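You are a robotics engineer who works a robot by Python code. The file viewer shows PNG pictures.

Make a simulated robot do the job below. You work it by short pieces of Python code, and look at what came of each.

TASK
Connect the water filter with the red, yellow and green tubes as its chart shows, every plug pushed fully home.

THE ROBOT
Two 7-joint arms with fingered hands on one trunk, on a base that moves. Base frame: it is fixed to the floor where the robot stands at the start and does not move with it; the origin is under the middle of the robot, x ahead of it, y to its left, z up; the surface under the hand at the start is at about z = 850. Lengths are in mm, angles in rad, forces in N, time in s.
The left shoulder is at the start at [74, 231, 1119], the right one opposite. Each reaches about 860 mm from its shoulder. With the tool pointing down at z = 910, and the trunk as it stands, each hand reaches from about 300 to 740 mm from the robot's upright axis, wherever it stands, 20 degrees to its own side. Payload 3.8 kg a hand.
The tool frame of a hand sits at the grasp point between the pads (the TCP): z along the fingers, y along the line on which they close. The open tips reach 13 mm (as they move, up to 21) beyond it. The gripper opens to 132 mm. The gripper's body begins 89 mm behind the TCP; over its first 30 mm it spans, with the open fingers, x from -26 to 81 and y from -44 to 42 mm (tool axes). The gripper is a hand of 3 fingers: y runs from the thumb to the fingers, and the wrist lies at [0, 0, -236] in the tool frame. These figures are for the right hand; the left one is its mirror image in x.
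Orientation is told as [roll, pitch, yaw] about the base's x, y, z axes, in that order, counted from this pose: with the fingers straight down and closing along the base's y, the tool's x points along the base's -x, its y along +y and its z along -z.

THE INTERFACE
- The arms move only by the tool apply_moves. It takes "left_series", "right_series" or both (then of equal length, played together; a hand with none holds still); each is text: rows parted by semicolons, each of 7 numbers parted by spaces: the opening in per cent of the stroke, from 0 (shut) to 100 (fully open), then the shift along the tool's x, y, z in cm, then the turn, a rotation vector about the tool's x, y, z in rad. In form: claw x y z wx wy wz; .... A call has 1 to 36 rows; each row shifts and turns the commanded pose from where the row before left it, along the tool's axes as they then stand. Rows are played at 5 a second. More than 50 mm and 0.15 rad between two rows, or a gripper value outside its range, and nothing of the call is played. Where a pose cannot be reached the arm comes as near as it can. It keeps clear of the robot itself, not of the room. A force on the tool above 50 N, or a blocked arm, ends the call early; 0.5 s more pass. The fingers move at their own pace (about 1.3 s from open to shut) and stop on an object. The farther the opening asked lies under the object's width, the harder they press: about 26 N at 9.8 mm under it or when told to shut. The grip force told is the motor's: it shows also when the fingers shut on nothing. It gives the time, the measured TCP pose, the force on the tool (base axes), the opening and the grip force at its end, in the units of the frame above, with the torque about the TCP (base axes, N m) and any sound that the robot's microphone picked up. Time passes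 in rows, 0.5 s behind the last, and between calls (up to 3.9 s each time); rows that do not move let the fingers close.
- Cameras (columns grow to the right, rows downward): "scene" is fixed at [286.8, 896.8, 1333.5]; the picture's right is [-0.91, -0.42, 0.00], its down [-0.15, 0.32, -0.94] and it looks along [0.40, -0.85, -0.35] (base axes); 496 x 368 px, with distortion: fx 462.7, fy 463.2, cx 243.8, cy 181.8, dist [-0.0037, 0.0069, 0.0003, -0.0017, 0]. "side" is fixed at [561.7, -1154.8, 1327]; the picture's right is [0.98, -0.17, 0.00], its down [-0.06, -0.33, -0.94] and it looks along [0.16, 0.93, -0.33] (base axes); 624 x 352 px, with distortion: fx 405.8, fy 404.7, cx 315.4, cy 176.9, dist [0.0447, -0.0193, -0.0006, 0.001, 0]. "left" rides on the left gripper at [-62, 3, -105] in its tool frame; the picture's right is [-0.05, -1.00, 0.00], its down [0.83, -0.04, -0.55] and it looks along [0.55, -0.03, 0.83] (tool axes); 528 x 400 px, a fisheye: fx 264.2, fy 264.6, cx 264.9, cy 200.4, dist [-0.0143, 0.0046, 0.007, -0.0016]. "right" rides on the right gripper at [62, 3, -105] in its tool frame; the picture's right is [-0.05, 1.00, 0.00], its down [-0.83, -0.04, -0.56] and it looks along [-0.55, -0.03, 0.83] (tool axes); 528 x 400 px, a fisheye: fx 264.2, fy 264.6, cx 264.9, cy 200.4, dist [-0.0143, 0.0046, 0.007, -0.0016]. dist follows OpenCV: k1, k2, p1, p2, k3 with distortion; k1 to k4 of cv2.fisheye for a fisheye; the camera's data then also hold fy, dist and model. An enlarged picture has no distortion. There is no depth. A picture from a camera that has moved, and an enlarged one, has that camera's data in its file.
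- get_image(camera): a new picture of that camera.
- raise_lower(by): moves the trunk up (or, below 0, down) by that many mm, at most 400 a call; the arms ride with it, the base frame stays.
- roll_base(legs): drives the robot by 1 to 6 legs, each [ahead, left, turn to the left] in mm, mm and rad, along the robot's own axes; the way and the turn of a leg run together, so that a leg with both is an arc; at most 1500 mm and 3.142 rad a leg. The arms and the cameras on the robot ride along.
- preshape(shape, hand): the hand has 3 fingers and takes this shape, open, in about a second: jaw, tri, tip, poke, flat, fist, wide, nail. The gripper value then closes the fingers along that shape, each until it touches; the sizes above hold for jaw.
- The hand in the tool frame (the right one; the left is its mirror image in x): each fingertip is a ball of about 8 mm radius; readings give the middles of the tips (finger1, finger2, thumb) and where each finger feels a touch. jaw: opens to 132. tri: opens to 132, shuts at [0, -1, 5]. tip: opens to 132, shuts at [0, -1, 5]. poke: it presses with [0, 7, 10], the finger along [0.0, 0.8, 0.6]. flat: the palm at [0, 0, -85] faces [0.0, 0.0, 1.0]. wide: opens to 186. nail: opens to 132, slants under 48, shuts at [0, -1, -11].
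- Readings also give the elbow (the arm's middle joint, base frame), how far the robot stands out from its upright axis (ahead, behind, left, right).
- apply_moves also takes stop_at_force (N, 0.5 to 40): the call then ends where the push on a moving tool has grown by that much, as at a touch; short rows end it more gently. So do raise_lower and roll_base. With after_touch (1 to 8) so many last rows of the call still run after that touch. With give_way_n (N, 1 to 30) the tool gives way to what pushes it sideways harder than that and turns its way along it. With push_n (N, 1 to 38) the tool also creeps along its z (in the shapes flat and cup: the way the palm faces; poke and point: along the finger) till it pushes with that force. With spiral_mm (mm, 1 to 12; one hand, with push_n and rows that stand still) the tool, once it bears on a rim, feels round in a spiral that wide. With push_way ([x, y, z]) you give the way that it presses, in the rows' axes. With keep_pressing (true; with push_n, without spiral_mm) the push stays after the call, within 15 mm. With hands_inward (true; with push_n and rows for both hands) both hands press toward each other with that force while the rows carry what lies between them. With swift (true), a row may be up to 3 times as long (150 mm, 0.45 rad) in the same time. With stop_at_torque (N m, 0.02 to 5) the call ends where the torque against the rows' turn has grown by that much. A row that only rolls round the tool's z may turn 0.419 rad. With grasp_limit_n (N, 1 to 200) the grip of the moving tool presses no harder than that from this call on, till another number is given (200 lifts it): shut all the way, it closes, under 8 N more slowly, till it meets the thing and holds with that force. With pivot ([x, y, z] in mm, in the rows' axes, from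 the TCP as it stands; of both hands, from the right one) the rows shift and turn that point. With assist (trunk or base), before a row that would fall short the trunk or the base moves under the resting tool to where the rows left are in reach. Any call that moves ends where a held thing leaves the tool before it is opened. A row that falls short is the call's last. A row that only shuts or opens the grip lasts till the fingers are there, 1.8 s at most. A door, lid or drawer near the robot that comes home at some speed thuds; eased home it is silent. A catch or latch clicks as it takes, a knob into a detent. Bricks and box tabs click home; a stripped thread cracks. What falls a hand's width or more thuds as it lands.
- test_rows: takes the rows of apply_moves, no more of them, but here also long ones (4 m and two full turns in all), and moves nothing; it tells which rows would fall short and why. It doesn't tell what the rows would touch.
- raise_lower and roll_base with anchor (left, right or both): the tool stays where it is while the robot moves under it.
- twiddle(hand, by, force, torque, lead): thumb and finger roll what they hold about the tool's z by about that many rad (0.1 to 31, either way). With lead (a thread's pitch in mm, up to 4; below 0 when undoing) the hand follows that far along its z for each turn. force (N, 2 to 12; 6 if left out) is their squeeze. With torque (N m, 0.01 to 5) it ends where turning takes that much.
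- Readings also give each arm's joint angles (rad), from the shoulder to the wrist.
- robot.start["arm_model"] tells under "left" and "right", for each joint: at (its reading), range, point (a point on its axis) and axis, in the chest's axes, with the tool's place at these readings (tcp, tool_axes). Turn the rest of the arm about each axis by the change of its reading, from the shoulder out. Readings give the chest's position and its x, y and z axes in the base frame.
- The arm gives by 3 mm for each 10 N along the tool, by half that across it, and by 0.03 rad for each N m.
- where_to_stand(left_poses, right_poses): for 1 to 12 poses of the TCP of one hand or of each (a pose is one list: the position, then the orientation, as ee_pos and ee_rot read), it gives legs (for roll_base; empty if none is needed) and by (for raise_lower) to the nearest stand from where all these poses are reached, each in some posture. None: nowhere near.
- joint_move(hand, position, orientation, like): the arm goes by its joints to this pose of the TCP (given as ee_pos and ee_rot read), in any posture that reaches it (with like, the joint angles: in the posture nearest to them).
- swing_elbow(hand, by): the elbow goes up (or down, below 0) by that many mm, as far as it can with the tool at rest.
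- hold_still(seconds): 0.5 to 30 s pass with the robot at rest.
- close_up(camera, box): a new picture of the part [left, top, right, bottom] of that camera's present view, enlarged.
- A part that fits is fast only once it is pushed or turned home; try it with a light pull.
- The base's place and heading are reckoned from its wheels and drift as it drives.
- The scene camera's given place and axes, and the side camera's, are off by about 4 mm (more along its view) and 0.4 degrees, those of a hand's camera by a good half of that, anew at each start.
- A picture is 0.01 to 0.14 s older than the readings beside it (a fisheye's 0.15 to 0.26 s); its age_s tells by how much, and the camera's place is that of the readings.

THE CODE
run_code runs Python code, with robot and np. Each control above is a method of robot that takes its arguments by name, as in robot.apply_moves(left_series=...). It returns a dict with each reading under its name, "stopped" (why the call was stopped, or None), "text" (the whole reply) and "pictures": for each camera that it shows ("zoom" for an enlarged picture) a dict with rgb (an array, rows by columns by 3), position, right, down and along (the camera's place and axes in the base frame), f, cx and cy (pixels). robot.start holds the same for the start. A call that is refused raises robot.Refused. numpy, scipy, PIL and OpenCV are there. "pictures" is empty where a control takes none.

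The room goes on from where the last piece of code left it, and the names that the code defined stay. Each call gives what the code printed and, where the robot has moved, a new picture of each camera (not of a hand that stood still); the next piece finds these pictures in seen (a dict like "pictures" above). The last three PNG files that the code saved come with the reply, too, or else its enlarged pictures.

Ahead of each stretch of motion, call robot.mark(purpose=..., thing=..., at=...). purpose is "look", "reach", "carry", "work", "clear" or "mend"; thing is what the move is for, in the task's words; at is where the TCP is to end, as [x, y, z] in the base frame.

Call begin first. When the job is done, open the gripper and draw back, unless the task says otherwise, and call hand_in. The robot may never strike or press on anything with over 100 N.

Request:
begin()

```text
The code runs in /workdir/runs/start0.
t: 0.0
left_ee_pos: [356.1, 104.6, 1277.2]
left_ee_rot: [-0.002, 0.001, 0.0]
left_contact_force: [0.6, -0.1, 0.2]
left_torque: [-0.01, 0.01, 0.0]
left_width: 131.8
left_finger_force: 0.0
left_shape: jaw
left_fingertips: [[-12.1, 73.8, 4.5], [11.7, 73.9, 4.0], [0.3, -75.1, 4.4]]
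left_joint angles: [2.908, 1.037, -1.496, 1.461, -0.7, 2.011, -0.346]
left_elbow: [254.5, 342.9, 1365.5]
right_ee_pos: [377.7, -226.3, 1149.1]
right_ee_rot: [0.003, 0.001, -0.002]
right_contact_force: [0.2, -0.2, 0.1]
right_torque: [-0.03, -0.04, 0.0]
right_width: 131.9
right_finger_force: 0.2
right_shape: jaw
right_fingertips: [[12.3, 74.7, 5.2], [-12.0, 74.0, 5.0], [-0.5, -75.2, 4.0]]
right_joint angles: [2.306, 1.419, -1.033, 1.918, 2.208, -2.011, -0.349]
right_elbow: [264.4, -462.8, 1242.9]
trunk travel left (down, up): [-394.0, 88.0]
robot x, y, heading: [1.5, 3.0, -0.002]
stands out: [444.0, 280.0, 408.0, 533.0]
chest position: [35.5, 0.8, 1092.9]
chest axes: [[0.9091, 0.0, -0.4166], [0.0, 1.0, 0.0], [0.4166, 0.0, 0.9091]]
at 0 s; pictures: scene, right, left, side
```

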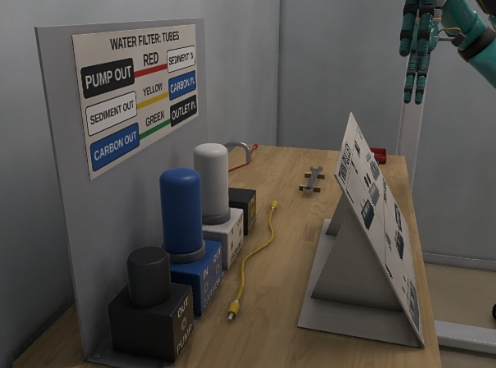

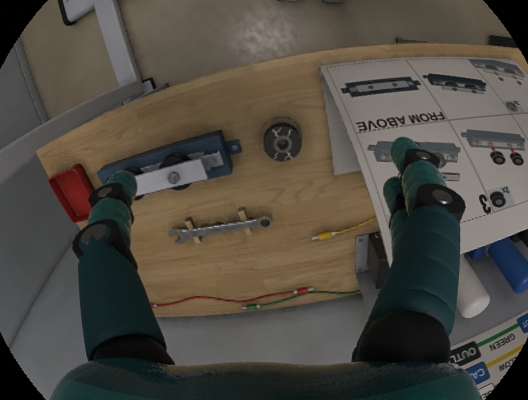

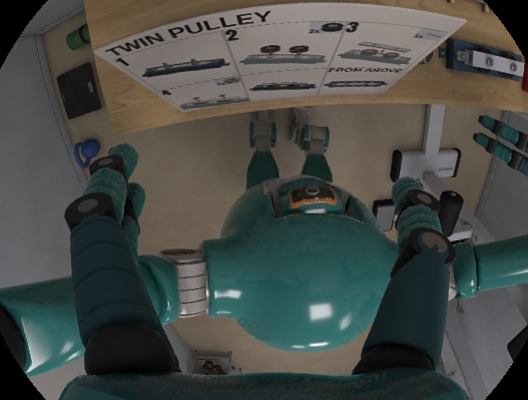

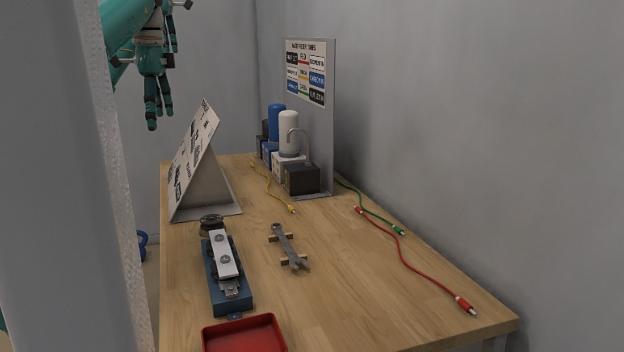

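```python
from PIL import Image
import cv2, pickle
print(robot.start.keys())
for k,v in robot.start['pictures'].items():
    print(k,{a:(b if a!='rgb' else b.shape) for a,b in v.items()})
print(robot.start['arm_model'])
a=robot.close_up(camera='scene',box=[60,10,220,190])
b=robot.close_up(camera='scene',box=[95,170,275,368])
c=robot.close_up(camera='side',box=[230,110,350,220])
print({a_:(b_ if a_!='rgb' else b_.shape) for a_,b_ in b['pictures']['zoom'].items()})
```

```text
dict_keys(['stopped', 'text', 't', 'left_ee_pos', 'left_ee_rot', 'left_contact_force', 'left_torque', 'left_width', 'left_finger_force', 'left_shape', 'left_fingertips', 'left_joint angles', 'left_elbow', 'right_ee_pos', 'right_ee_rot', 'right_contact_force', 'right_torque', 'right_width', 'right_finger_force', 'right_shape', 'right_fingertips', 'right_joint angles', 'right_elbow', 'trunk travel left (down, up)', 'robot x, y, heading', 'stands out', 'chest position', 'chest axes', 'pictures', 'arm_model'])
scene {'position': array([ 286.8,  896.8, 1333.5]), 'right': array([-0.9056, -0.424 ,  0.    ]), 'down': array([-0.1489,  0.3181, -0.9363]), 'along': array([ 0.397 , -0.848 , -0.3512]), 'f': 462.7, 'cx': 243.8, 'cy': 181.8, 'fy': 463.2, 'dist': array([-0.0037,  0.0069,  0.0003, -0.0017,  0.    ]), 'model': 'radial', 'age_s': 0.077, 'rgb': (368, 496, 3)}
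right {'position': array([ 315.2, -223.1, 1252.6]), 'right': array([0.0541, 0.9986, 0.002 ]), 'down': array([ 0.8304, -0.0461,  0.5552]), 'along': array([ 0.5545, -0.0284, -0.8317]), 'f': 264.2, 'cx': 264.9, 'cy': 200.4, 'fy': 264.6, 'dist': array([-0.0143,  0.0046,  0.007 , -0.0016]), 'model': 'fisheye', 'age_s': 0.216, 'rgb': (400, 528, 3)}
left {'position': array([ 418.8,  108.8, 1381.2]), 'right': array([ 5.380e-02, -9.986e-01, -2.000e-04]), 'down': array([-0.8306, -0.0449,  0.555 ]), 'along': array([-0.5542, -0.0297, -0.8319]), 'f': 264.2, 'cx': 264.9, 'cy': 200.4, 'fy': 264.6, 'dist': array([-0.0143,  0.0046,  0.007 , -0.0016]), 'model': 'fisheye', 'age_s': 0.222, 'rgb': (400, 528, 3)}
side {'position': array([  561.7, -1154.8,  1327. ]), 'right': array([ 0.985 , -0.1723,  0.    ]), 'down': array([-0.0575, -0.3285, -0.9428]), 'along': array([ 0.1624,  0.9287, -0.3335]), 'f': 405.8, 'cx': 315.4, 'cy': 176.9, 'fy': 404.7, 'dist': array([ 0.0447, -0.0193, -0.0006,  0.001 ,  0.    ]), 'model': 'radial', 'age_s': 0.042, 'rgb': (352, 624, 3)}
{'left': {'at': [2.90737, 1.03742, -1.4961, 1.46136, -0.69935, 2.00992, -0.3447], 'range': [[-1.15192, 2.96706], [-0.40143, 2.56563], [-2.56563, 2.56563], [0.03491, 2.51327], [-2.86234, 2.86234], [-2.00713, 2.00713], [-3.00197, 3.00197]], 'point': [[20.0, 173.9, 0.0], [24.7, 231.0, 38.4], [41.4, 272.6, 124.2], [82.6, 342.8, 336.7], [97.0, 277.3, 410.5], [117.5, 105.2, 514.9], [140.5, 105.1, 464.9]], 'axis': [[0.0, -0.9553, -0.2955], [-0.9727, -0.0686, 0.2217], [-0.1718, -0.4296, -0.8865], [0.9816, 0.0013, -0.1908], [-0.1013, 0.8508, -0.5157], [0.8553, 0.3393, 0.3916], [-0.4168, 0.0016, 0.909]], 'slides': [False, False, False, False, False, False, False], 'tcp': [216.1, 104.8, 300.1], 'tool_axes': [[-0.909, -0.0014, -0.4168], [-0.0006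, 1.0, -0.002], [0.4168, -0.0016, -0.909]]}, 'right': {'at': [2.30575, 1.41878, -1.03254, 1.91759, 2.20784, -2.0101, -0.34976], 'range': [[-1.15192, 2.96706], [-0.40143, 2.56563], [-2.56563, 2.56563], [0.03491, 2.51327], [-2.86234, 2.86234], [-2.00713, 2.00713], [-3.00197, 3.00197]], 'point': [[20.0, -173.9, 0.0], [35.1, -232.8, 32.6], [66.5, -307.6, 85.3], [146.4, -463.6, 230.6], [167.8, -397.9, 302.5], [189.1, -226.0, 407.2], [212.0, -226.0, 357.2]], 'axis': [[0.0, -0.9553, 0.2955], [0.6705, -0.2192, -0.7088], [0.3241, -0.7728, 0.5456], [-0.9178, -0.1171, 0.3793], [0.1055, 0.8493, 0.5173], [0.8536, -0.3442, 0.3911], [0.4169, 0.0012, -0.9089]], 'slides': [False, False, False, False, False, False, False], 'tcp': [287.6, -225.8, 192.4], 'tool_axes': [[-0.9089, 0.0017, -0.4169], [0.001, 1.0, 0.0018], [0.4169, 0.0012, -0.9089]]}}
{'position': array([ 286.8,  896.8, 1333.5]), 'right': array([-0.9056, -0.424 ,  0.    ]), 'down': array([-0.1489,  0.3181, -0.9363]), 'along': array([ 0.397 , -0.848 , -0.3512]), 'f': 862.6, 'cx': 357.2, 'cy': 21.9, 'age_s': 0.077, 'rgb': (369, 496, 3)}
at 0 s; pictures: 002_zoom.png, 003_zoom.png, 004_zoom.png
```

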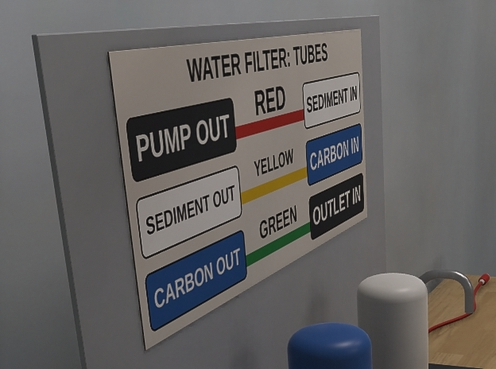

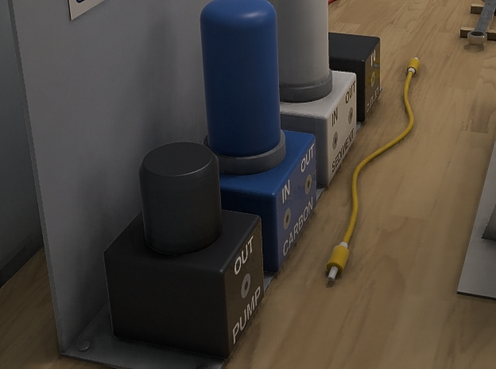

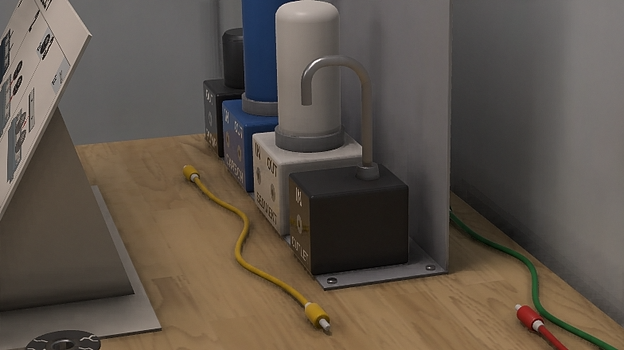

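```python
import os
def ray(cam,u,v):
    fy=cam.get('fy',cam['f'])
    K=np.array([[cam['f'],0,cam['cx']],[0,fy,cam['cy']],[0,0,1.]])
    p=np.array([[[u,v]]],float)
    m=cam.get('model')
    if m=='fisheye':
        xd=(u-cam['cx'])/cam['f']; yd=(v-cam['cy'])/fy
        rd=np.hypot(xd,yd); th=rd; k=cam['dist']
        for i in range(30):
            th=rd/(1+k[0]*th**2+k[1]*th**4+k[2]*th**6+k[3]*th**8)
        d=np.array([np.sin(th)*xd/max(rd,1e-9),np.sin(th)*yd/max(rd,1e-9),np.cos(th)])
    elif m=='radial':
        x,y=cv2.undistortPoints(p,K,np.array(cam['dist'],float))[0,0]; d=np.array([x,y,1])
    else:
        d=np.array([(u-cam['cx'])/cam['f'],(v-cam['cy'])/fy,1])
    w=d[0]*cam['right']+d[1]*cam['down']+d[2]*cam['along']
    return np.array(cam['position'],float),w/np.linalg.norm(w)
def onz(cam,u,v,z=850):
    o,d=ray(cam,u,v); return o+d*(z-o[2])/d[2]
def onplane(cam,u,v,p,n):
    o,d=ray(cam,u,v); return o+d*np.dot(np.array(p)-o,n)/np.dot(d,n)
def proj(cam,P):
    q=np.array(P,float)-cam['position']; x,y,z=q@cam['right'],q@cam['down'],q@cam['along']
    fy=cam.get('fy',cam['f']); m=cam.get('model')
    if m=='fisheye':
        r=np.hypot(x,y); th=np.arctan2(r,z);k=cam['dist']
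        rd=th*(1+k[0]*th**2+k[1]*th**4+k[2]*th**6+k[3]*th**8)
        return np.array([cam['cx']+cam['f']*rd*x/max(r,1e-9),cam['cy']+fy*rd*y/max(r,1e-9)])
    x/=z;y/=z
    if m=='radial':
        k1,k2,p1,p2,k3=cam['dist']; r2=x*x+y*y; s=1+k1*r2+k2*r2*r2+k3*r2**3
        x,y=x*s+2*p1*x*y+p2*(r2+2*x*x),y*s+p1*(r2+2*y*y)+2*p2*x*y
    return np.array([cam['cx']+cam['f']*x,cam['cy']+fy*y])
def tri(*obs):
    A=np.zeros((3,3));b=np.zeros(3);rs=[]
    for cam,u,v in obs:
        o,d=ray(cam,u,v);M=np.eye(3)-np.outer(d,d);A+=M;b+=M@o;rs.append((o,M))
    P=np.linalg.solve(A,b)
    return P,[round(float(np.linalg.norm(M@(P-o))),2) for o,M in rs]
def zoom(cam,box):
    return robot.close_up(camera=cam,box=list(box))['pictures']['zoom']
def save(name,pic,scale=1):
    im=pic['rgb'] if isinstance(pic,dict) else pic
    if scale!=1: im=cv2.resize(im,None,fx=scale,fy=scale,interpolation=cv2.INTER_CUBIC)
    Image.fromarray(im).save(name)
np.set_printoptions(precision=1,suppress=True)
S0=robot.start['pictures']
z1=zoom('side',[320,160,500,330])
z2=zoom('right',[130,250,400,340])
z3=zoom('right',[330,200,528,380])
```

```text
at 0 s; pictures: 005_zoom.png, 006_zoom.png, 007_zoom.png
```

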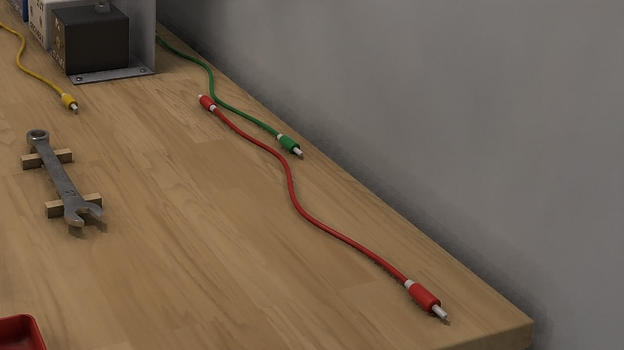

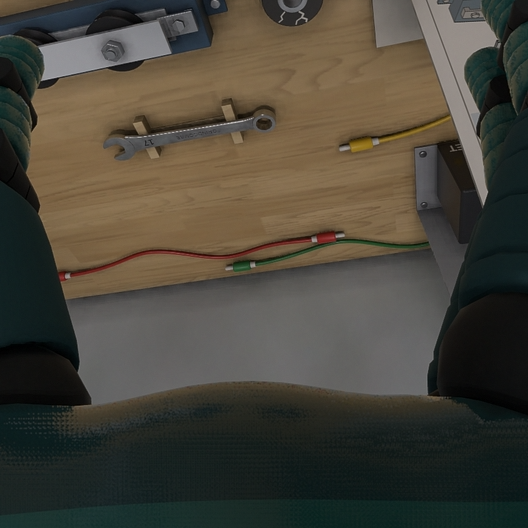

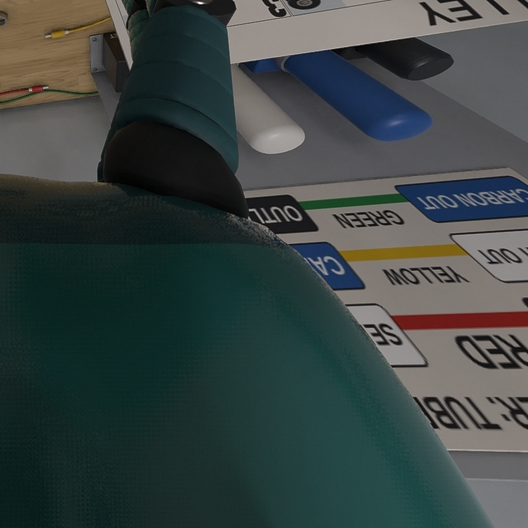

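```python
zs1=zoom('scene',[160,290,220,368]); save('a.png',zs1,2)
zs2=zoom('scene',[180,185,290,315]); save('b.png',zs2,2)
zd1=zoom('side',[245,130,345,220]); save('c.png',zd1,2)
```

```text
at 0 s; pictures: a.png, b.png, c.png
```

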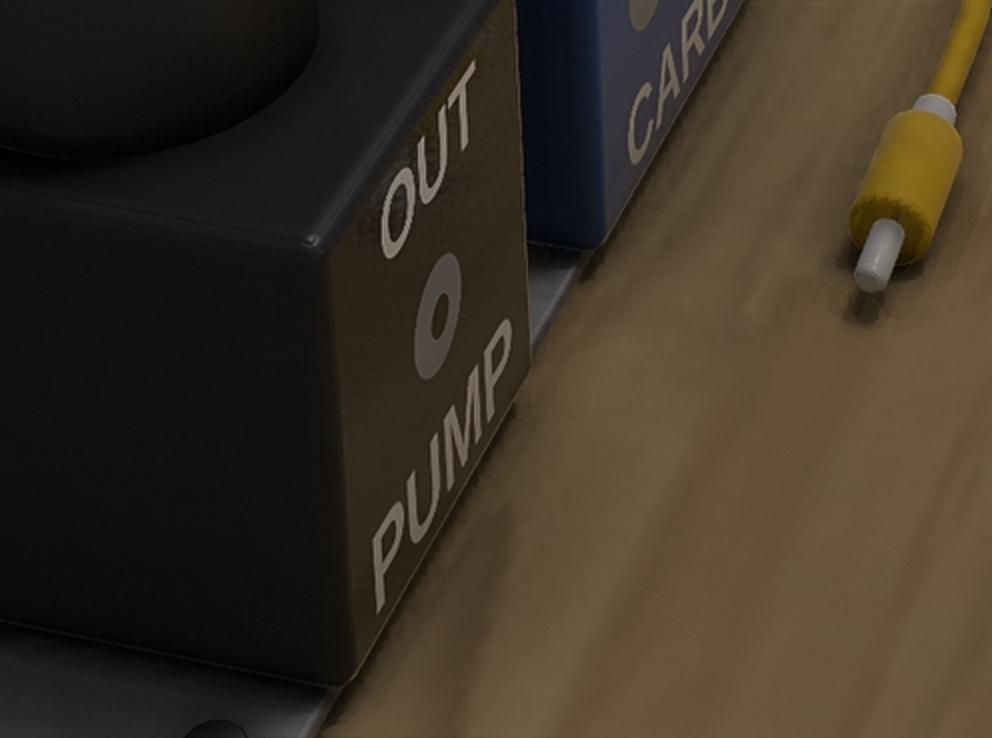

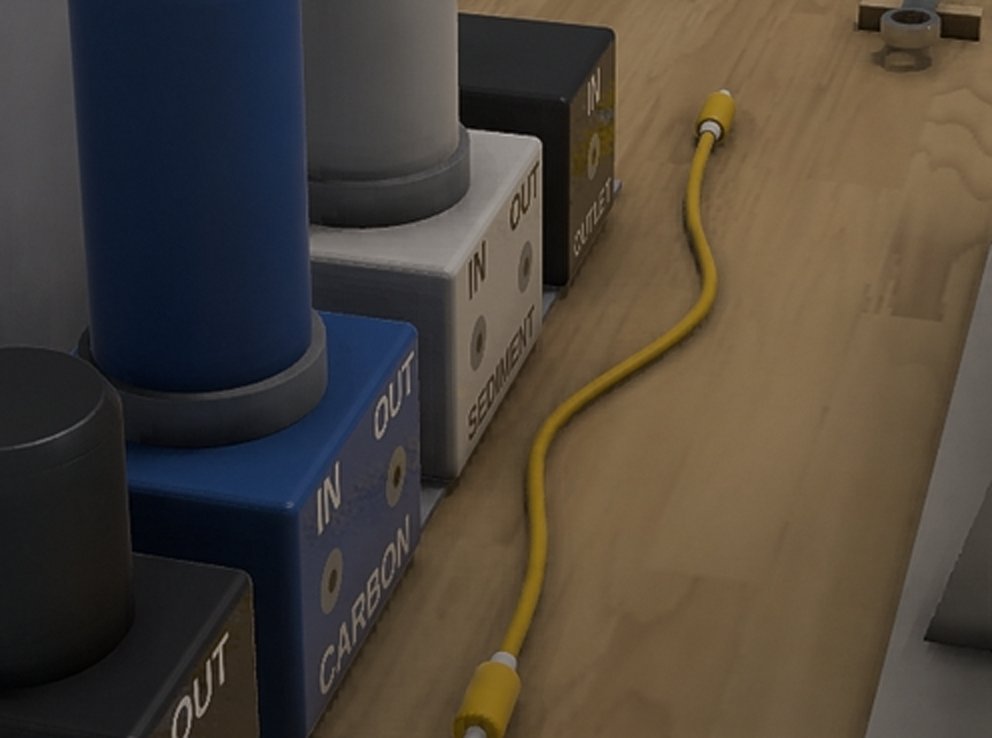

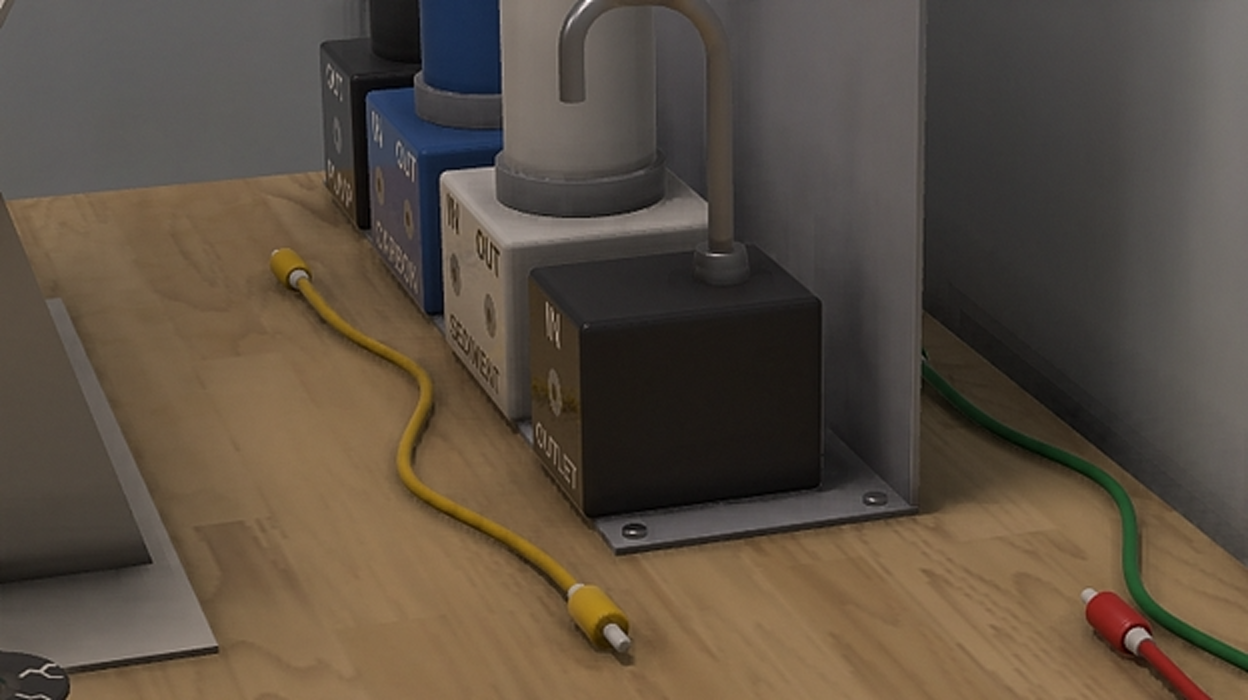

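```python
def h(cam,u,v,s=2): return (cam,(u+.5)/s-.5,(v+.5)/s-.5)
ports={}
for n,o1,o2 in [('pump',h(zs1,438,316),h(zd1,337,134)),('cin',h(zs2,332,580),h(zd1,380,186)),('cout',h(zs2,396,474),h(zd1,408,218)),
  ('sin',h(zs2,479,342),h(zd1,456,273)),('sout',h(zs2,526,266),h(zd1,490,315)),('oin',h(zs2,594,156),h(zd1,555,391)),
  ('ytipL',h(zs1,871,277),h(zd1,276,252)),('ytipR',h(zs2,726,93),h(zd1,624,645)),('yneckL',h(zs1,937,103),h(zd1,301,281)),('yneckR',h(zs2,710,131),h(zd1,576,591)),
  ('outlet top FR',h(zs2,613,31),h(zd1,581,326)),('outlet top FL',h(zs2,565,99),h(zd1,531,270)),('sed top FR',h(zs2,541,139),h(zd1,503,247)),('sed top FL',h(zs2,446,275),h(zd1,441,175)),('pump top FL',h(zs1,322,248),h(zd1,321,43))]:
    P,r=tri(o1,o2);ports[n]=P;print(n,P,r)
sc=S0['scene'];sd=S0['side'];rc=S0['right'];lc=S0['left']
print('side table pts')
for n,u,v in [('plate FR',617,552),('plate BR',917,511),('sign base',217,651),('sign base far',60,299)]:
    print(n,onz(*h(zd1,u,v),z=850))
for n,u,v in [('red tip near',442,316),('red neck',408,283),('red tip far',199,96),('red neck far',213,108),('green tip',300,154),('green neck',279,136),('table corner',533,321),('table back',165,25)]:
    print(n,onz(z1,u,v,z=857))
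for n,u,v in [('red tip far',344,235),('red neck far',312,239),('green tip',225,268),('green neck',255,264),('red neck',69,275),('y tip',339,149),('y neck',378,143),('table back',240,274),('table back',420,251)]:
    print(n,onz(z2,u,v,z=857))
print(tri((sc,352,112),(sd,204,98)),tri((sc,336,178),(sd,219,120)))
```

```text
pump [605.6 423.4 900.1] [0.06, 0.06]
cin [622.6 326.8 899.4] [0.23, 0.23]
cout [632.6 268.1 900.2] [0.36, 0.36]
sin [648.1 179.5 900.1] [0.01, 0.01]
sout [658.2 120.  899.7] [0.28, 0.28]
oin [675.5  20.7 899.7] [0.25, 0.25]
ytipL [571.  343.2 863.4] [0.09, 0.09]
ytipR [ 682.1 -143.5  862.6] [0.59, 0.59]
yneckL [582.1 293.9 863.8] [0.48, 0.48]
yneckR [670.8 -96.3 864.3] [1.08, 1.08]
outlet top FR [683.  -15.3 938.9] [0.71, 0.71]
outlet top FL [671.   57.5 939.2] [0.74, 0.74]
sed top FR [663.4  94.3 938.3] [1.27, 1.27]
sed top FL [645.5 206.6 938.2] [0.92, 0.92]
pump top FL [600.5 460.  939.2] [0.27, 0.27]
side table pts
plate FR [692.9 -30.1 850. ]
plate BR [816.8  -8.9 850. ]
sign base [539.2 -96.5 850. ]
sign base far [466.8 327.9 850. ]
red tip near [ 940.2 -611.1  857. ]
red neck [ 934.2 -562.9  857. ]
red tip far [ 857.  -117.4  857. ]
red neck far [ 865.1 -159.7  857. ]
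green tip [ 931.2 -305.9  857. ]
green neck [ 923.3 -255.6  857. ]
table corner [1013.4 -630.6  857. ]
table back [879.1 190.4 857. ]
red tip far [ 849.6 -130.8  857. ]
red neck far [ 856.4 -178.5  857. ]
green tip [ 922.4 -317.   857. ]
green neck [ 914.4 -268.3  857. ]
red neck [ 927.  -572.3  857. ]
y tip [ 677.2 -146.2  857. ]
y neck [669.9 -97.9 857. ]
table back [ 940.2 -294.4  857. ]
table back [895.4 -11.4 857. ]
(array([ 456.3,   53.9, 1154. ]), [6.25, 6.25]) (array([ 470. ,  155.3, 1063.8]), [10.97, 10.97])
at 0 s; pictures: none, as the robot has not moved
```

```python
save('a.png',S0['scene'],2.5);save('b.png',S0['side'],2);save('c.png',S0['right'],2.2)
```

```text
at 0 s; pictures: a.png, b.png, c.png
```

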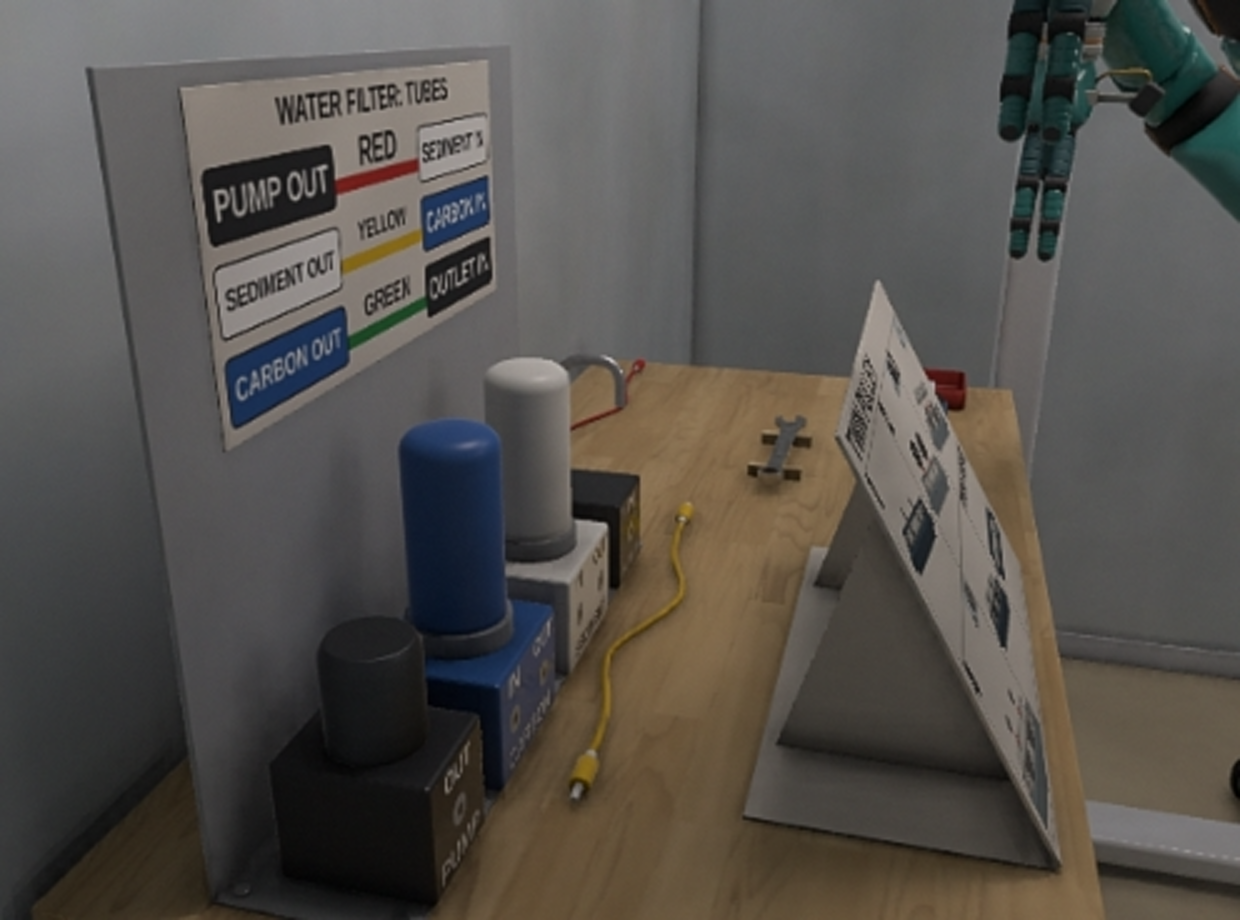

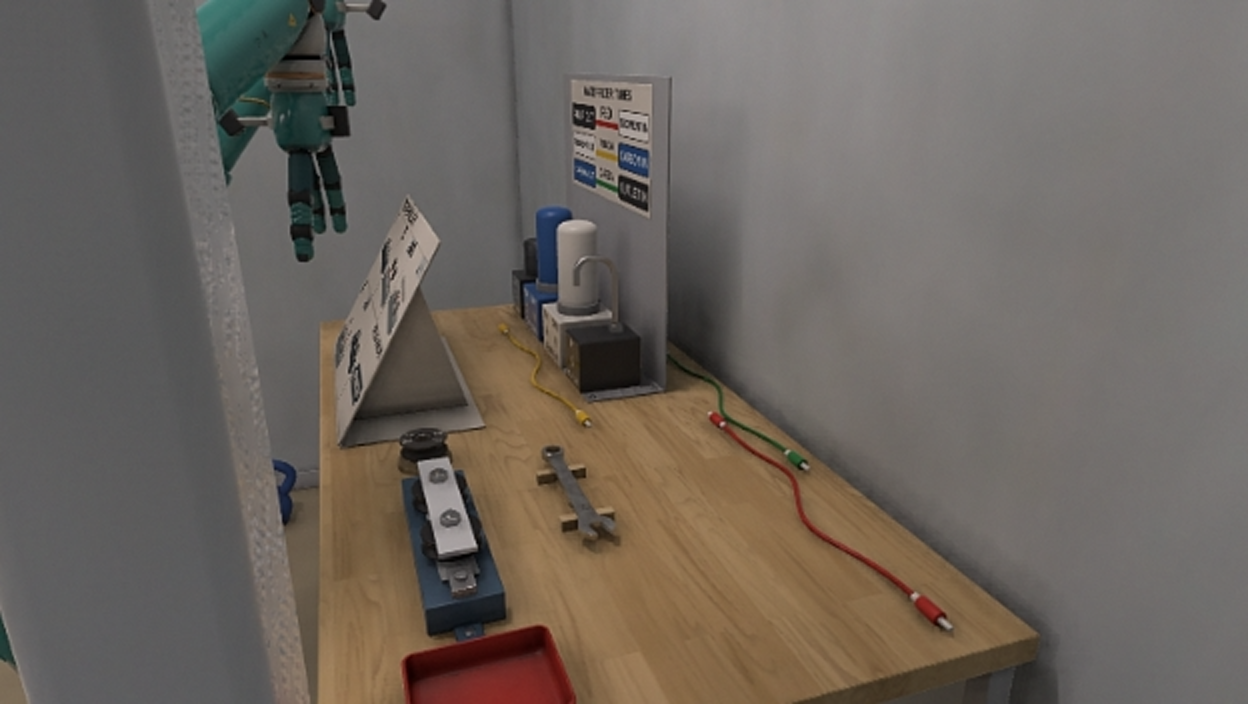

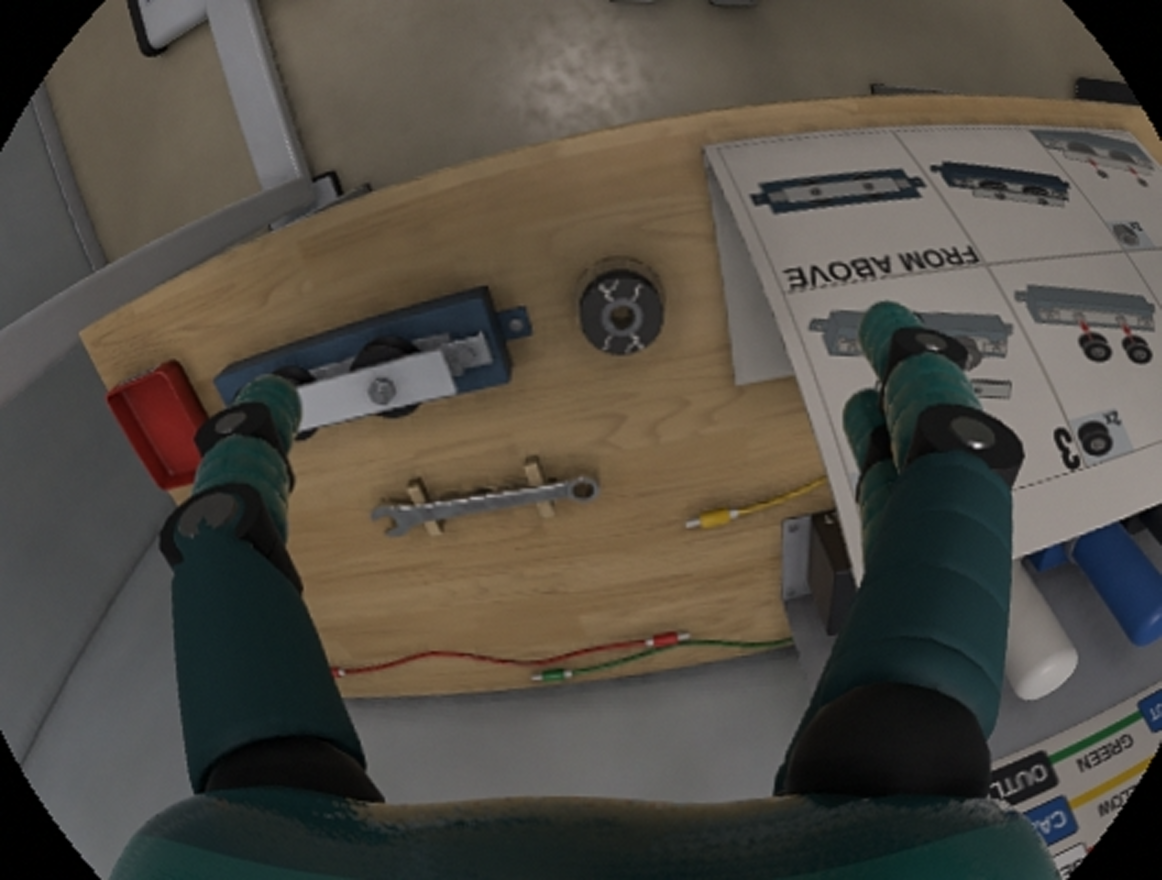

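```python
pp=np.array([ports[k] for k in ['pump','cin','cout','sin','sout','oin']])
cf=np.polyfit(pp[:,1],pp[:,0],1); A=np.arctan(-cf[0]); print(A*1000)
U=np.array([np.cos(A),np.sin(A),0]);V=np.array([-np.sin(A),np.cos(A),0]);Z=np.array([0,0,1.])
T=np.stack([U,V,Z],1)
def t(P): return T.T@np.array(P,float)
def b(P): return T@np.array(P,float)
for k,v in ports.items(): print(k,t(v))
def T2(n,s1,s2):
    P,r=tri(h(sc,*s1,2.5),h(sd,*s2,2));print(n,P,t(P),r)
T2('sign top L',(838,438),(408,195));T2('sign top R',(879,280),(440,243))
T2('sign base back L',(745,817),(445,335));T2('sign base back R',(812,548),(484,427))
T2('board top L',(88,68),(566,75));T2('board top R',(510,46),(671,77))
T2('blue top',(450,425),(554,209));T2('white top',(527,362),(577,222))
T2('spout end',(621,408),(576,282));T2('wrench ring',(770,474),(553,453));T2('red',(641,364),(948,626))
for n,u,v in [('sign front R',340,446),('table FL',321,322),('table corner BR',1038,636),('table front',320,600),('tray',405,657),('tray',545,628)]:
    print(n,t(onz(*h(sd,u,v,2),z=855)))
for n,u,v in [('sign front L',1060,866),('table FR',1012,391),('table front',1098,900),('table back',190,757),('table back',35,915)]:
    print(n,t(onz(*h(sc,u,v,2.5),z=855)))
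for n,u,v in [('red tip near',442,316),('red neck',408,283),('red tip far',199,96),('red neck far',213,108),('green tip',300,154),('green neck',279,136),('table corner',533,321),('table back',165,25)]:
    print(n,t(onz(z1,u,v,z=863)))
for n,u,v in [('red tip far',344,235),('red neck far',312,239),('green tip',225,268),('green neck',255,264),('red neck',69,275),('y tip',339,149),('y neck',378,143),('table back',240,274),('table back',420,251)]:
    print(n,t(onz(z2,u,v,z=863)))
za=zoom('scene',[0,260,110,368])
zb=zoom('side',[330,165,420,245])
zc=zoom('side',[410,260,530,340])
```

```text
171.66691761553506
pump [669.  313.8 900.1]
cin [669.3 215.7 899.4]
cout [669.1 156.1 900.2]
sin [669.2  66.1 900.1]
sout [669.1   5.8 899.7]
oin [669.1 -95.  899.7]
ytipL [621.3 240.6 863.4]
ytipR [ 647.6 -257.9  862.6]
yneckL [623.7 190.2 863.8]
yneckR [ 644.5 -209.5  864.3]
outlet top FR [ 670.4 -131.8  938.9]
outlet top FL [671.  -57.9 939.2]
sed top FR [669.8 -20.4 938.3]
sed top FL [671.3  93.3 938.2]
pump top FL [670.3 350.7 939.2]
sign top L [ 427.2  300.7 1118.8] [ 472.3  223.3 1118.8] [0.14, 0.14]
sign top R [ 499.9 -121.3 1119.1] [ 471.8 -204.9 1119.1] [0.65, 0.65]
sign base back L [467.8 309.7 860. ] [513.8 225.2 860. ] [0.95, 0.95]
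sign base back R [ 539.2 -106.3  856.3] [ 513.1 -196.8  856.3] [1.57, 1.57]
board top L [ 724.2  506.2 1312.6] [ 800.   375.  1312.6] [1.34, 1.34]
board top R [ 813.3  -24.5 1313.4] [ 797.2 -163.1 1313.4] [0.05, 0.05]
blue top [ 677.4  303.3 1089.2] [ 719.2  183.1 1089.2] [1.54, 1.54]
white top [ 702.2  157.  1090.7] [ 718.7   34.8 1090.7] [1.02, 1.02]
spout end [ 683.3   30.6 1021.1] [ 678.5  -86.5 1021.1] [1.63, 1.63]
wrench ring [ 624.2 -236.2  872.6] [ 574.7 -339.4  872.6] [1.31, 1.31]
red [ 941.2 -609.9  860. ] [ 823.2 -761.8  860. ] [1.28, 1.28]
sign front R [ 323.7 -190.   855. ]
table FL [300.6 405.1 855. ]
table corner BR [ 890.9 -793.8  855. ]
table front [ 300.  -529.4  855. ]
tray [ 367.4 -636.9  855. ]
tray [ 487.4 -641.   855. ]
sign front L [322.  214.9 855. ]
table FR [ 300.9 -787.   855. ]
table front [303.1 239.8 855. ]
table back [895.9 255.7 855. ]
table back [891.6 411.5 855. ]
red tip near [ 816.1 -768.8  863. ]
red neck [ 818.4 -720.8  863. ]
red tip far [ 818.4 -274.5  863. ]
red neck far [ 819.2 -317.   863. ]
green tip [ 858.7 -470.4  863. ]
green neck [ 859.5 -420.   863. ]
table corner [ 884.  -800.1  863. ]
table back [891.8  21.2 863. ]
red tip far [ 806.5 -274.   863. ]
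red neck far [ 805.1 -321.4  863. ]
green tip [ 845.8 -467.   863. ]
green neck [ 846.3 -418.3  863. ]
red neck [ 807.4 -715.5  863. ]
y tip [ 636.7 -260.   863. ]
y neck [ 637.7 -211.9  863. ]
table back [ 866.9 -448.   863. ]
table back [ 871.  -165.8  863. ]
at 0 s; pictures: 011_zoom.png, 012_zoom.png, 013_zoom.png
```

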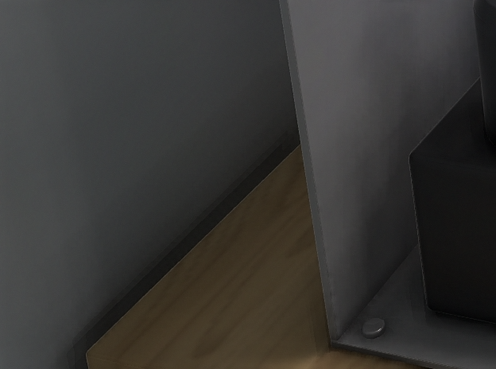

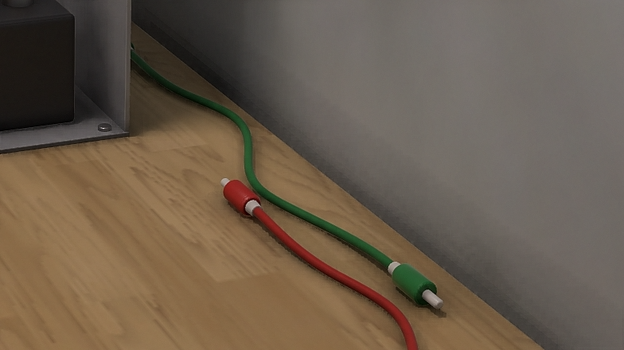

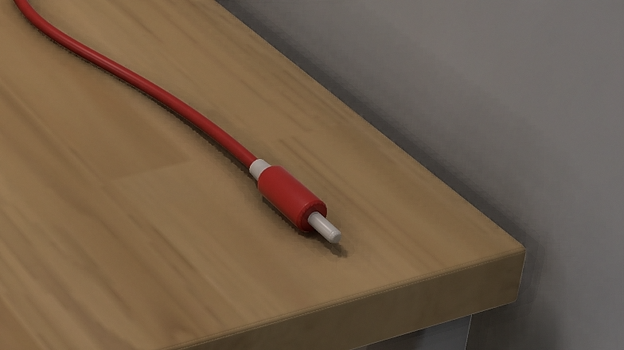

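```python
for n,u,v in [('skirt bottom',1065,657),('skirt bottom',1235,680),('beam',1090,802),('beam',1238,826)]:
    print(n,t(onz(*h(sc,u,v,2.5),z=0)))
Vw=t(onz(*h(sc,1065,657,2.5),z=0))[1]
print('corner',t(onplane(*h(sc,697,200,2.5),b([0,Vw,0]),V)))
Pl=t(onz(*h(sd,305,489,2),z=0));print('left wall',Pl)
print('corner L',t(onplane(*h(sd,515,150,2),b([0,Pl[1],0]),V)))
for n,u,v in [('post foot',300,200),('beam',210,0),('beam',258,0),('beam',262,185),('beam',305,178),('wall skirt',35,100),('wall skirt',95,265),('foot',615,2),('foot',755,4)]:
    print(n,t(onz(*h(rc,u,v,2.2),z=60)))
# post: rays in plan
for cam,u,v,s in [(sc,1000,330,2.5),(sc,1042,330,2.5),(sd,205,50,2),(sd,300,650,2),(sd,150,0,2),(sd,0,400,2),(rc,0,330,2.2),(rc,0,395,2.2)]:
    o,d=ray(*h(cam,u,v,s));print(t(o),t(d)*1000)
save('a.png',S0['left'],2.2)
zf=zoom('left',[200,90,400,260]);save('b.png',zf,1.5)
zg=zoom('side',[120,0,260,140]);save('c.png',zg,2)
```

```text
skirt bottom [   47. -1622.     0.]
skirt bottom [ -300.4 -1616.2     0. ]
beam [   50.4 -1087.9     0. ]
beam [ -195.9 -1085.2     0. ]
corner [  913.9 -1622.    977.3]
left wall [ 150.1 1397.2    0. ]
corner L [ 907.4 1397.2 1076.9]
post foot [ 294.3 -909.8   60. ]
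beam [-241.3 -976.2   60. ]
beam [-178.7 -862.5   60. ]
beam [ 226.1 -989.1   60. ]
beam [ 252.1 -880.1   60. ]
wall skirt [ -320.4 -1608.3    60. ]
wall skirt [  196.4 -1603.7    60. ]
foot [  85.4 -166.6   60. ]
foot [127.1 105.2  60. ]
[ 435.8  834.6 1333.5] [ -65.5 -969.7 -235.4]
[ 435.8  834.6 1333.5] [ -97.5 -967.7 -232.7]
[  356.2 -1233.8  1327. ] [-107.3  994.1   13.2]
[  356.2 -1233.8  1327. ] [ -90.2  800.2 -592.9]
[  356.2 -1233.8  1327. ] [-147.2  987.4   58.1]
[  356.2 -1233.8  1327. ] [-323.2  895.4 -306.4]
[ 272.5 -273.7 1252.6] [ -37.1 -852.2 -521.9]
[ 272.5 -273.7 1252.6] [  44.  -875.8 -480.6]
at 0 s; pictures: a.png, b.png, c.png
```

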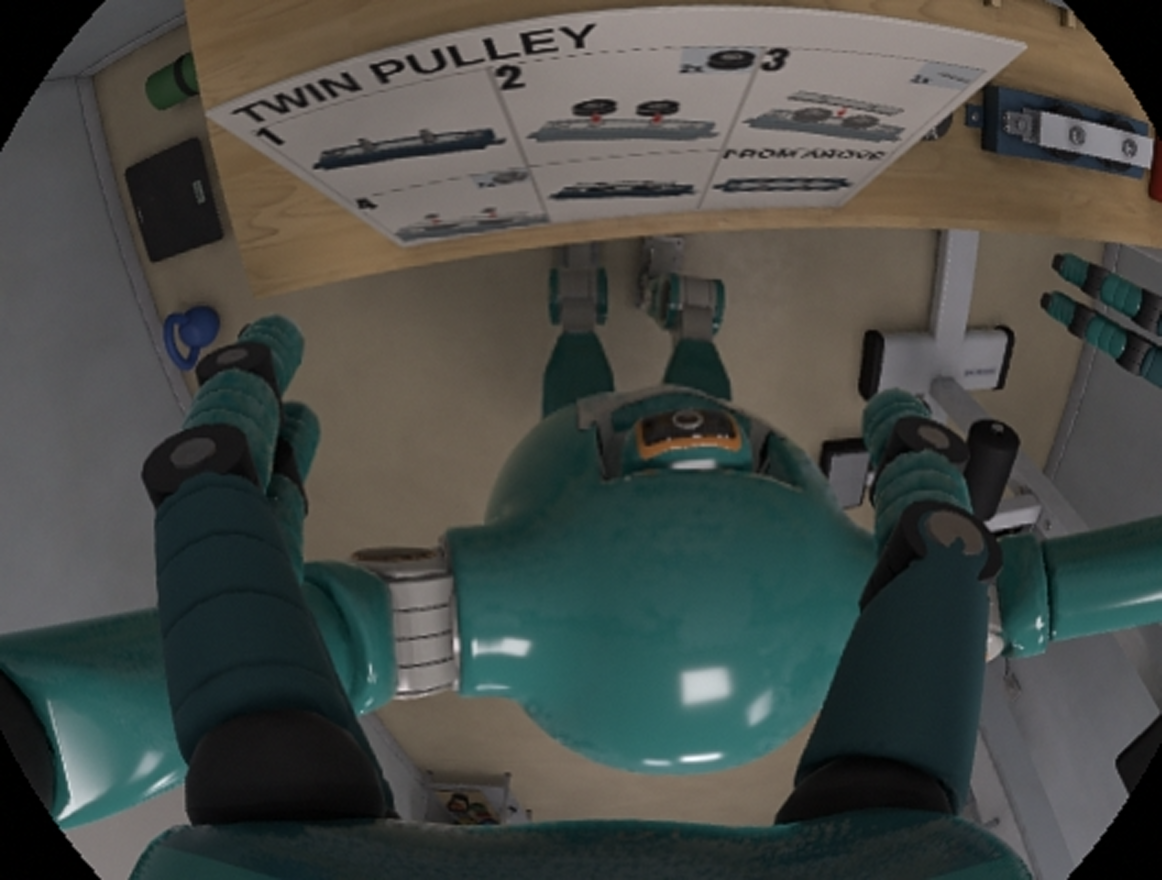

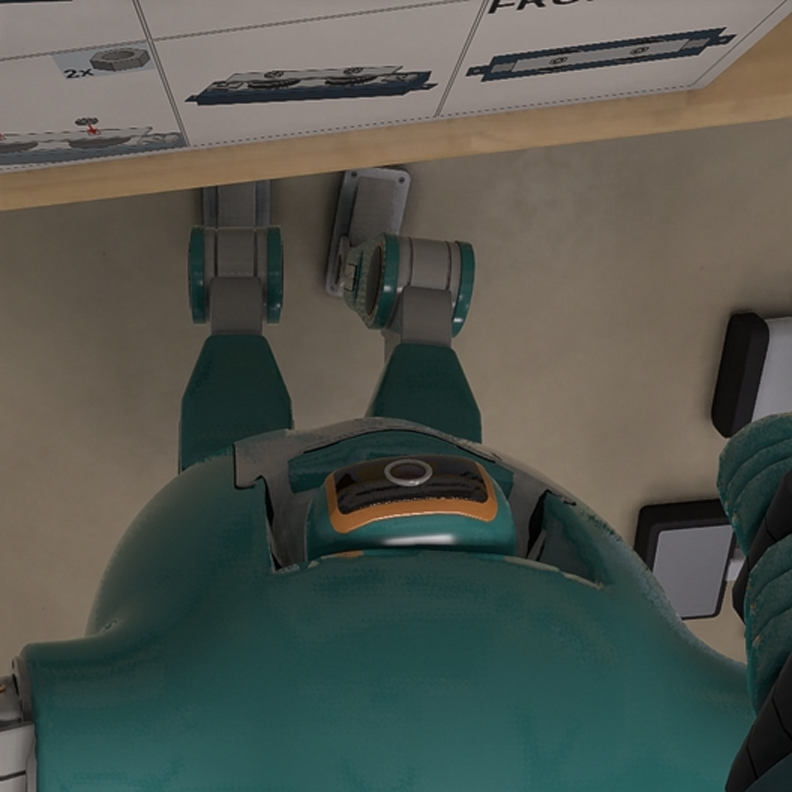

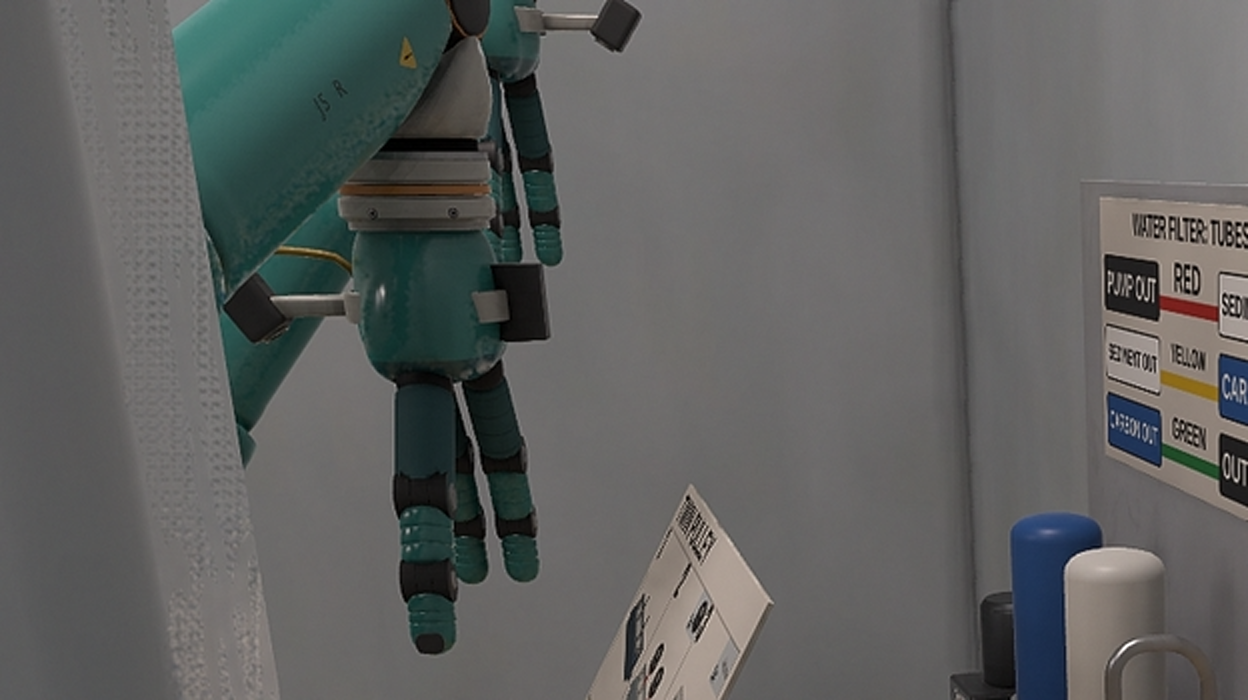

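```python
from scipy.spatial.transform import Rotation as Ro
from scipy.optimize import least_squares
R0=np.diag([-1.,1,-1])
def R_of(rpy): return Ro.from_euler('xyz',rpy).as_matrix()@R0
def rpy_of(R): return Ro.from_matrix(R@R0).as_euler('xyz')
def Rt(psi,lean=0,roll=0):
    # psi: heading of the pin in table axes (deg), lean: wrist leans back from the pin, roll: about the pin
    return Ro.from_euler('z',A+np.radians(psi)).as_matrix()@Ro.from_euler('x',np.radians(roll)).as_matrix()@Ro.from_euler('y',-np.radians(lean)).as_matrix()@R0
AM=robot.start['arm_model']
def fk(side,q,cp,cax):
    m=AM[side];R=np.eye(3);p=np.zeros(3);pts=[]
    for i in range(7):
        pt=np.array(m['point'][i]);ax=np.array(m['axis'][i]);ax=ax/np.linalg.norm(ax)
        pts.append(R@pt+p)
        Ri=Ro.from_rotvec(ax*(q[i]-m['at'][i])).as_matrix()
        p=p+R@(pt-Ri@pt);R=R@Ri
    C=np.array(cax).T
    tcp=C@(R@np.array(m['tcp'])+p)+cp
    return tcp,C@R@np.array(m['tool_axes']).T,np.array([C@x+cp for x in pts])
st=robot.start
tcp,Rr,pts=fk('right',st['right_joint angles'],np.array(st['chest position']),st['chest axes'])
print(tcp,st['right_ee_pos']);print(Rr.round(2));print(pts)
def pose(Pt,R): return list(b(Pt))+list(rpy_of(R))
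for name,ps in [('red pick',[pose([812,-303,868],Rt(90,8,0))]),('green pick',[pose([852,-440,868],Rt(-90,8,0))]),('green pick rolled',[pose([852,-440,868],Rt(-90,8,15))]),
   ('pump',[pose([650,314,905],Rt(0,8))]),('ports',[pose([650,314,905],Rt(0,8)),pose([650,-95,905],Rt(0,8))]),
   ('all',[pose([650,314,905],Rt(0,8)),pose([650,-95,905],Rt(0,8)),pose([812,-303,868],Rt(90,8,0))])]:
    r=robot.where_to_stand(right_poses=[[float(x) for x in p] for p in ps]);print(name,r.get('text'))
for n,u,v in [('pad',865,335),('pad',865,395),('pad2',822,445),('pad2',830,505),('knee',578,268),('knee',695,277)]:
    print(n,t(onz(*h(lc,u,v,2.2),z=50 if n[0]=='p' else 450)))
```

```text
[ 376.9 -225.3 1147.9] [377.7, -226.3, 1149.1]
[[-1.  0. -0.]
 [ 0.  1. -0.]
 [ 0.  0. -1.]]
[[  53.7 -173.1 1084.6]
 [  81.  -232.  1107.9]
 [ 131.5 -306.8 1142.8]
 [ 264.6 -462.8 1241.6]
 [ 314.  -397.1 1298. ]
 [ 377.  -225.2 1384.2]
 [ 377.  -225.2 1329.2]]
red pick legs: [[150.0, 0.0, 0.0], [0.0, 0.0, 1.047]]
by: 0.0
green pick legs: [[150.0, -150.0, 0.0], [0.0, 0.0, 1.047]]
by: 0.0
green pick rolled legs: [[150.0, -75.0, 0.0], [0.0, 0.0, 0.524]]
by: 0.0
pump legs: [[0.0, 75.0, 0.0], [0.0, 0.0, 1.047]]
by: 0.0
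ports legs: [[0.0, 75.0, 0.0], [0.0, 0.0, 1.047]]
by: 0.0
all legs: [[150.0, 0.0, 0.0], [0.0, 0.0, 1.047]]
by: 0.0
pad [-199.2 -649.4   50. ]
pad [-387.2 -673.5   50. ]
pad2 [-545.4 -554.6   50. ]
pad2 [-785.9 -615.2   50. ]
knee [156.4  77.3 450. ]
knee [ 121.3 -116.1  450. ]
at 0 s; pictures: scene, side
```

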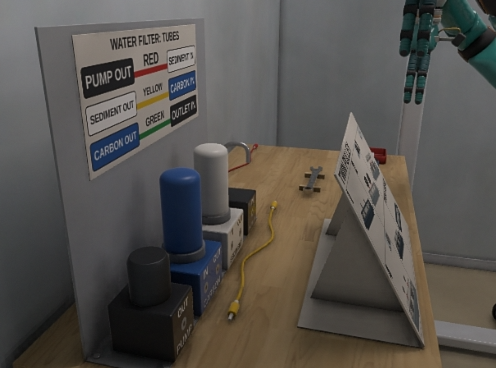

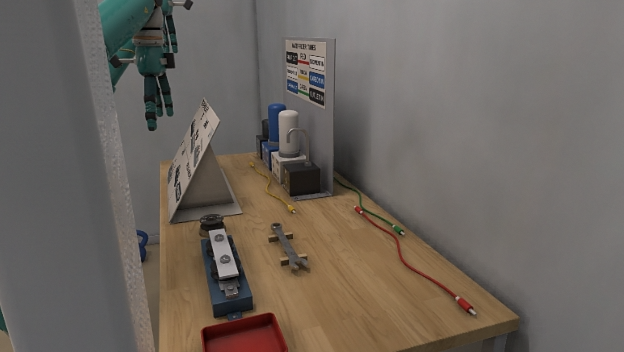

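```python
def rows_between(P0,R0_,P1,R1,g0,g1,n):
    out=[];Rp=R0_;Pp=np.array(P0,float);rv=Ro.from_matrix(R1@R0_.T).as_rotvec()
    for i in range(1,n+1):
        s=i/n;P=np.array(P0)+(np.array(P1)-P0)*s;R=Ro.from_rotvec(rv*s).as_matrix()@R0_
        out.append([g0+(g1-g0)*s,*(Rp.T@(P-Pp)/10),*Ro.from_matrix(Rp.T@R).as_rotvec()]);Pp,Rp=P,R
    return out
def ser(rows): return '; '.join(' '.join(f'{x:.5f}' for x in r) for r in rows)
P0=np.array(st['right_ee_pos']);Rs=R_of(st['right_ee_rot'])
r=robot.test_rows(right_series=ser(rows_between(P0,Rs,b([650,-235,868]),Rt(-90,8),100,30,12)));print(r['text'],r.keys())
p1=zoom('side',[445,285,485,322]);save('a.png',p1,1.5)
p2=zoom('scene',[150,135,260,275]);save('b.png',p2,2)
p3=zoom('right',[300,222,350,250]);save('c.png',p3,1.5)
```

```text
every row is in reach
right fingertips at the last pose, as now bent (base frame): [[751.0, -97.0, 862.0], [756.0, -120.0, 866.0], [607.0, -134.0, 865.0]] dict_keys(['stopped', 'text', 'every row is in reach', 'right fingertips at the last pose, as now bent (base frame)', 'pictures'])
at 0 s; pictures: scene, side, a.png, b.png, c.png
```

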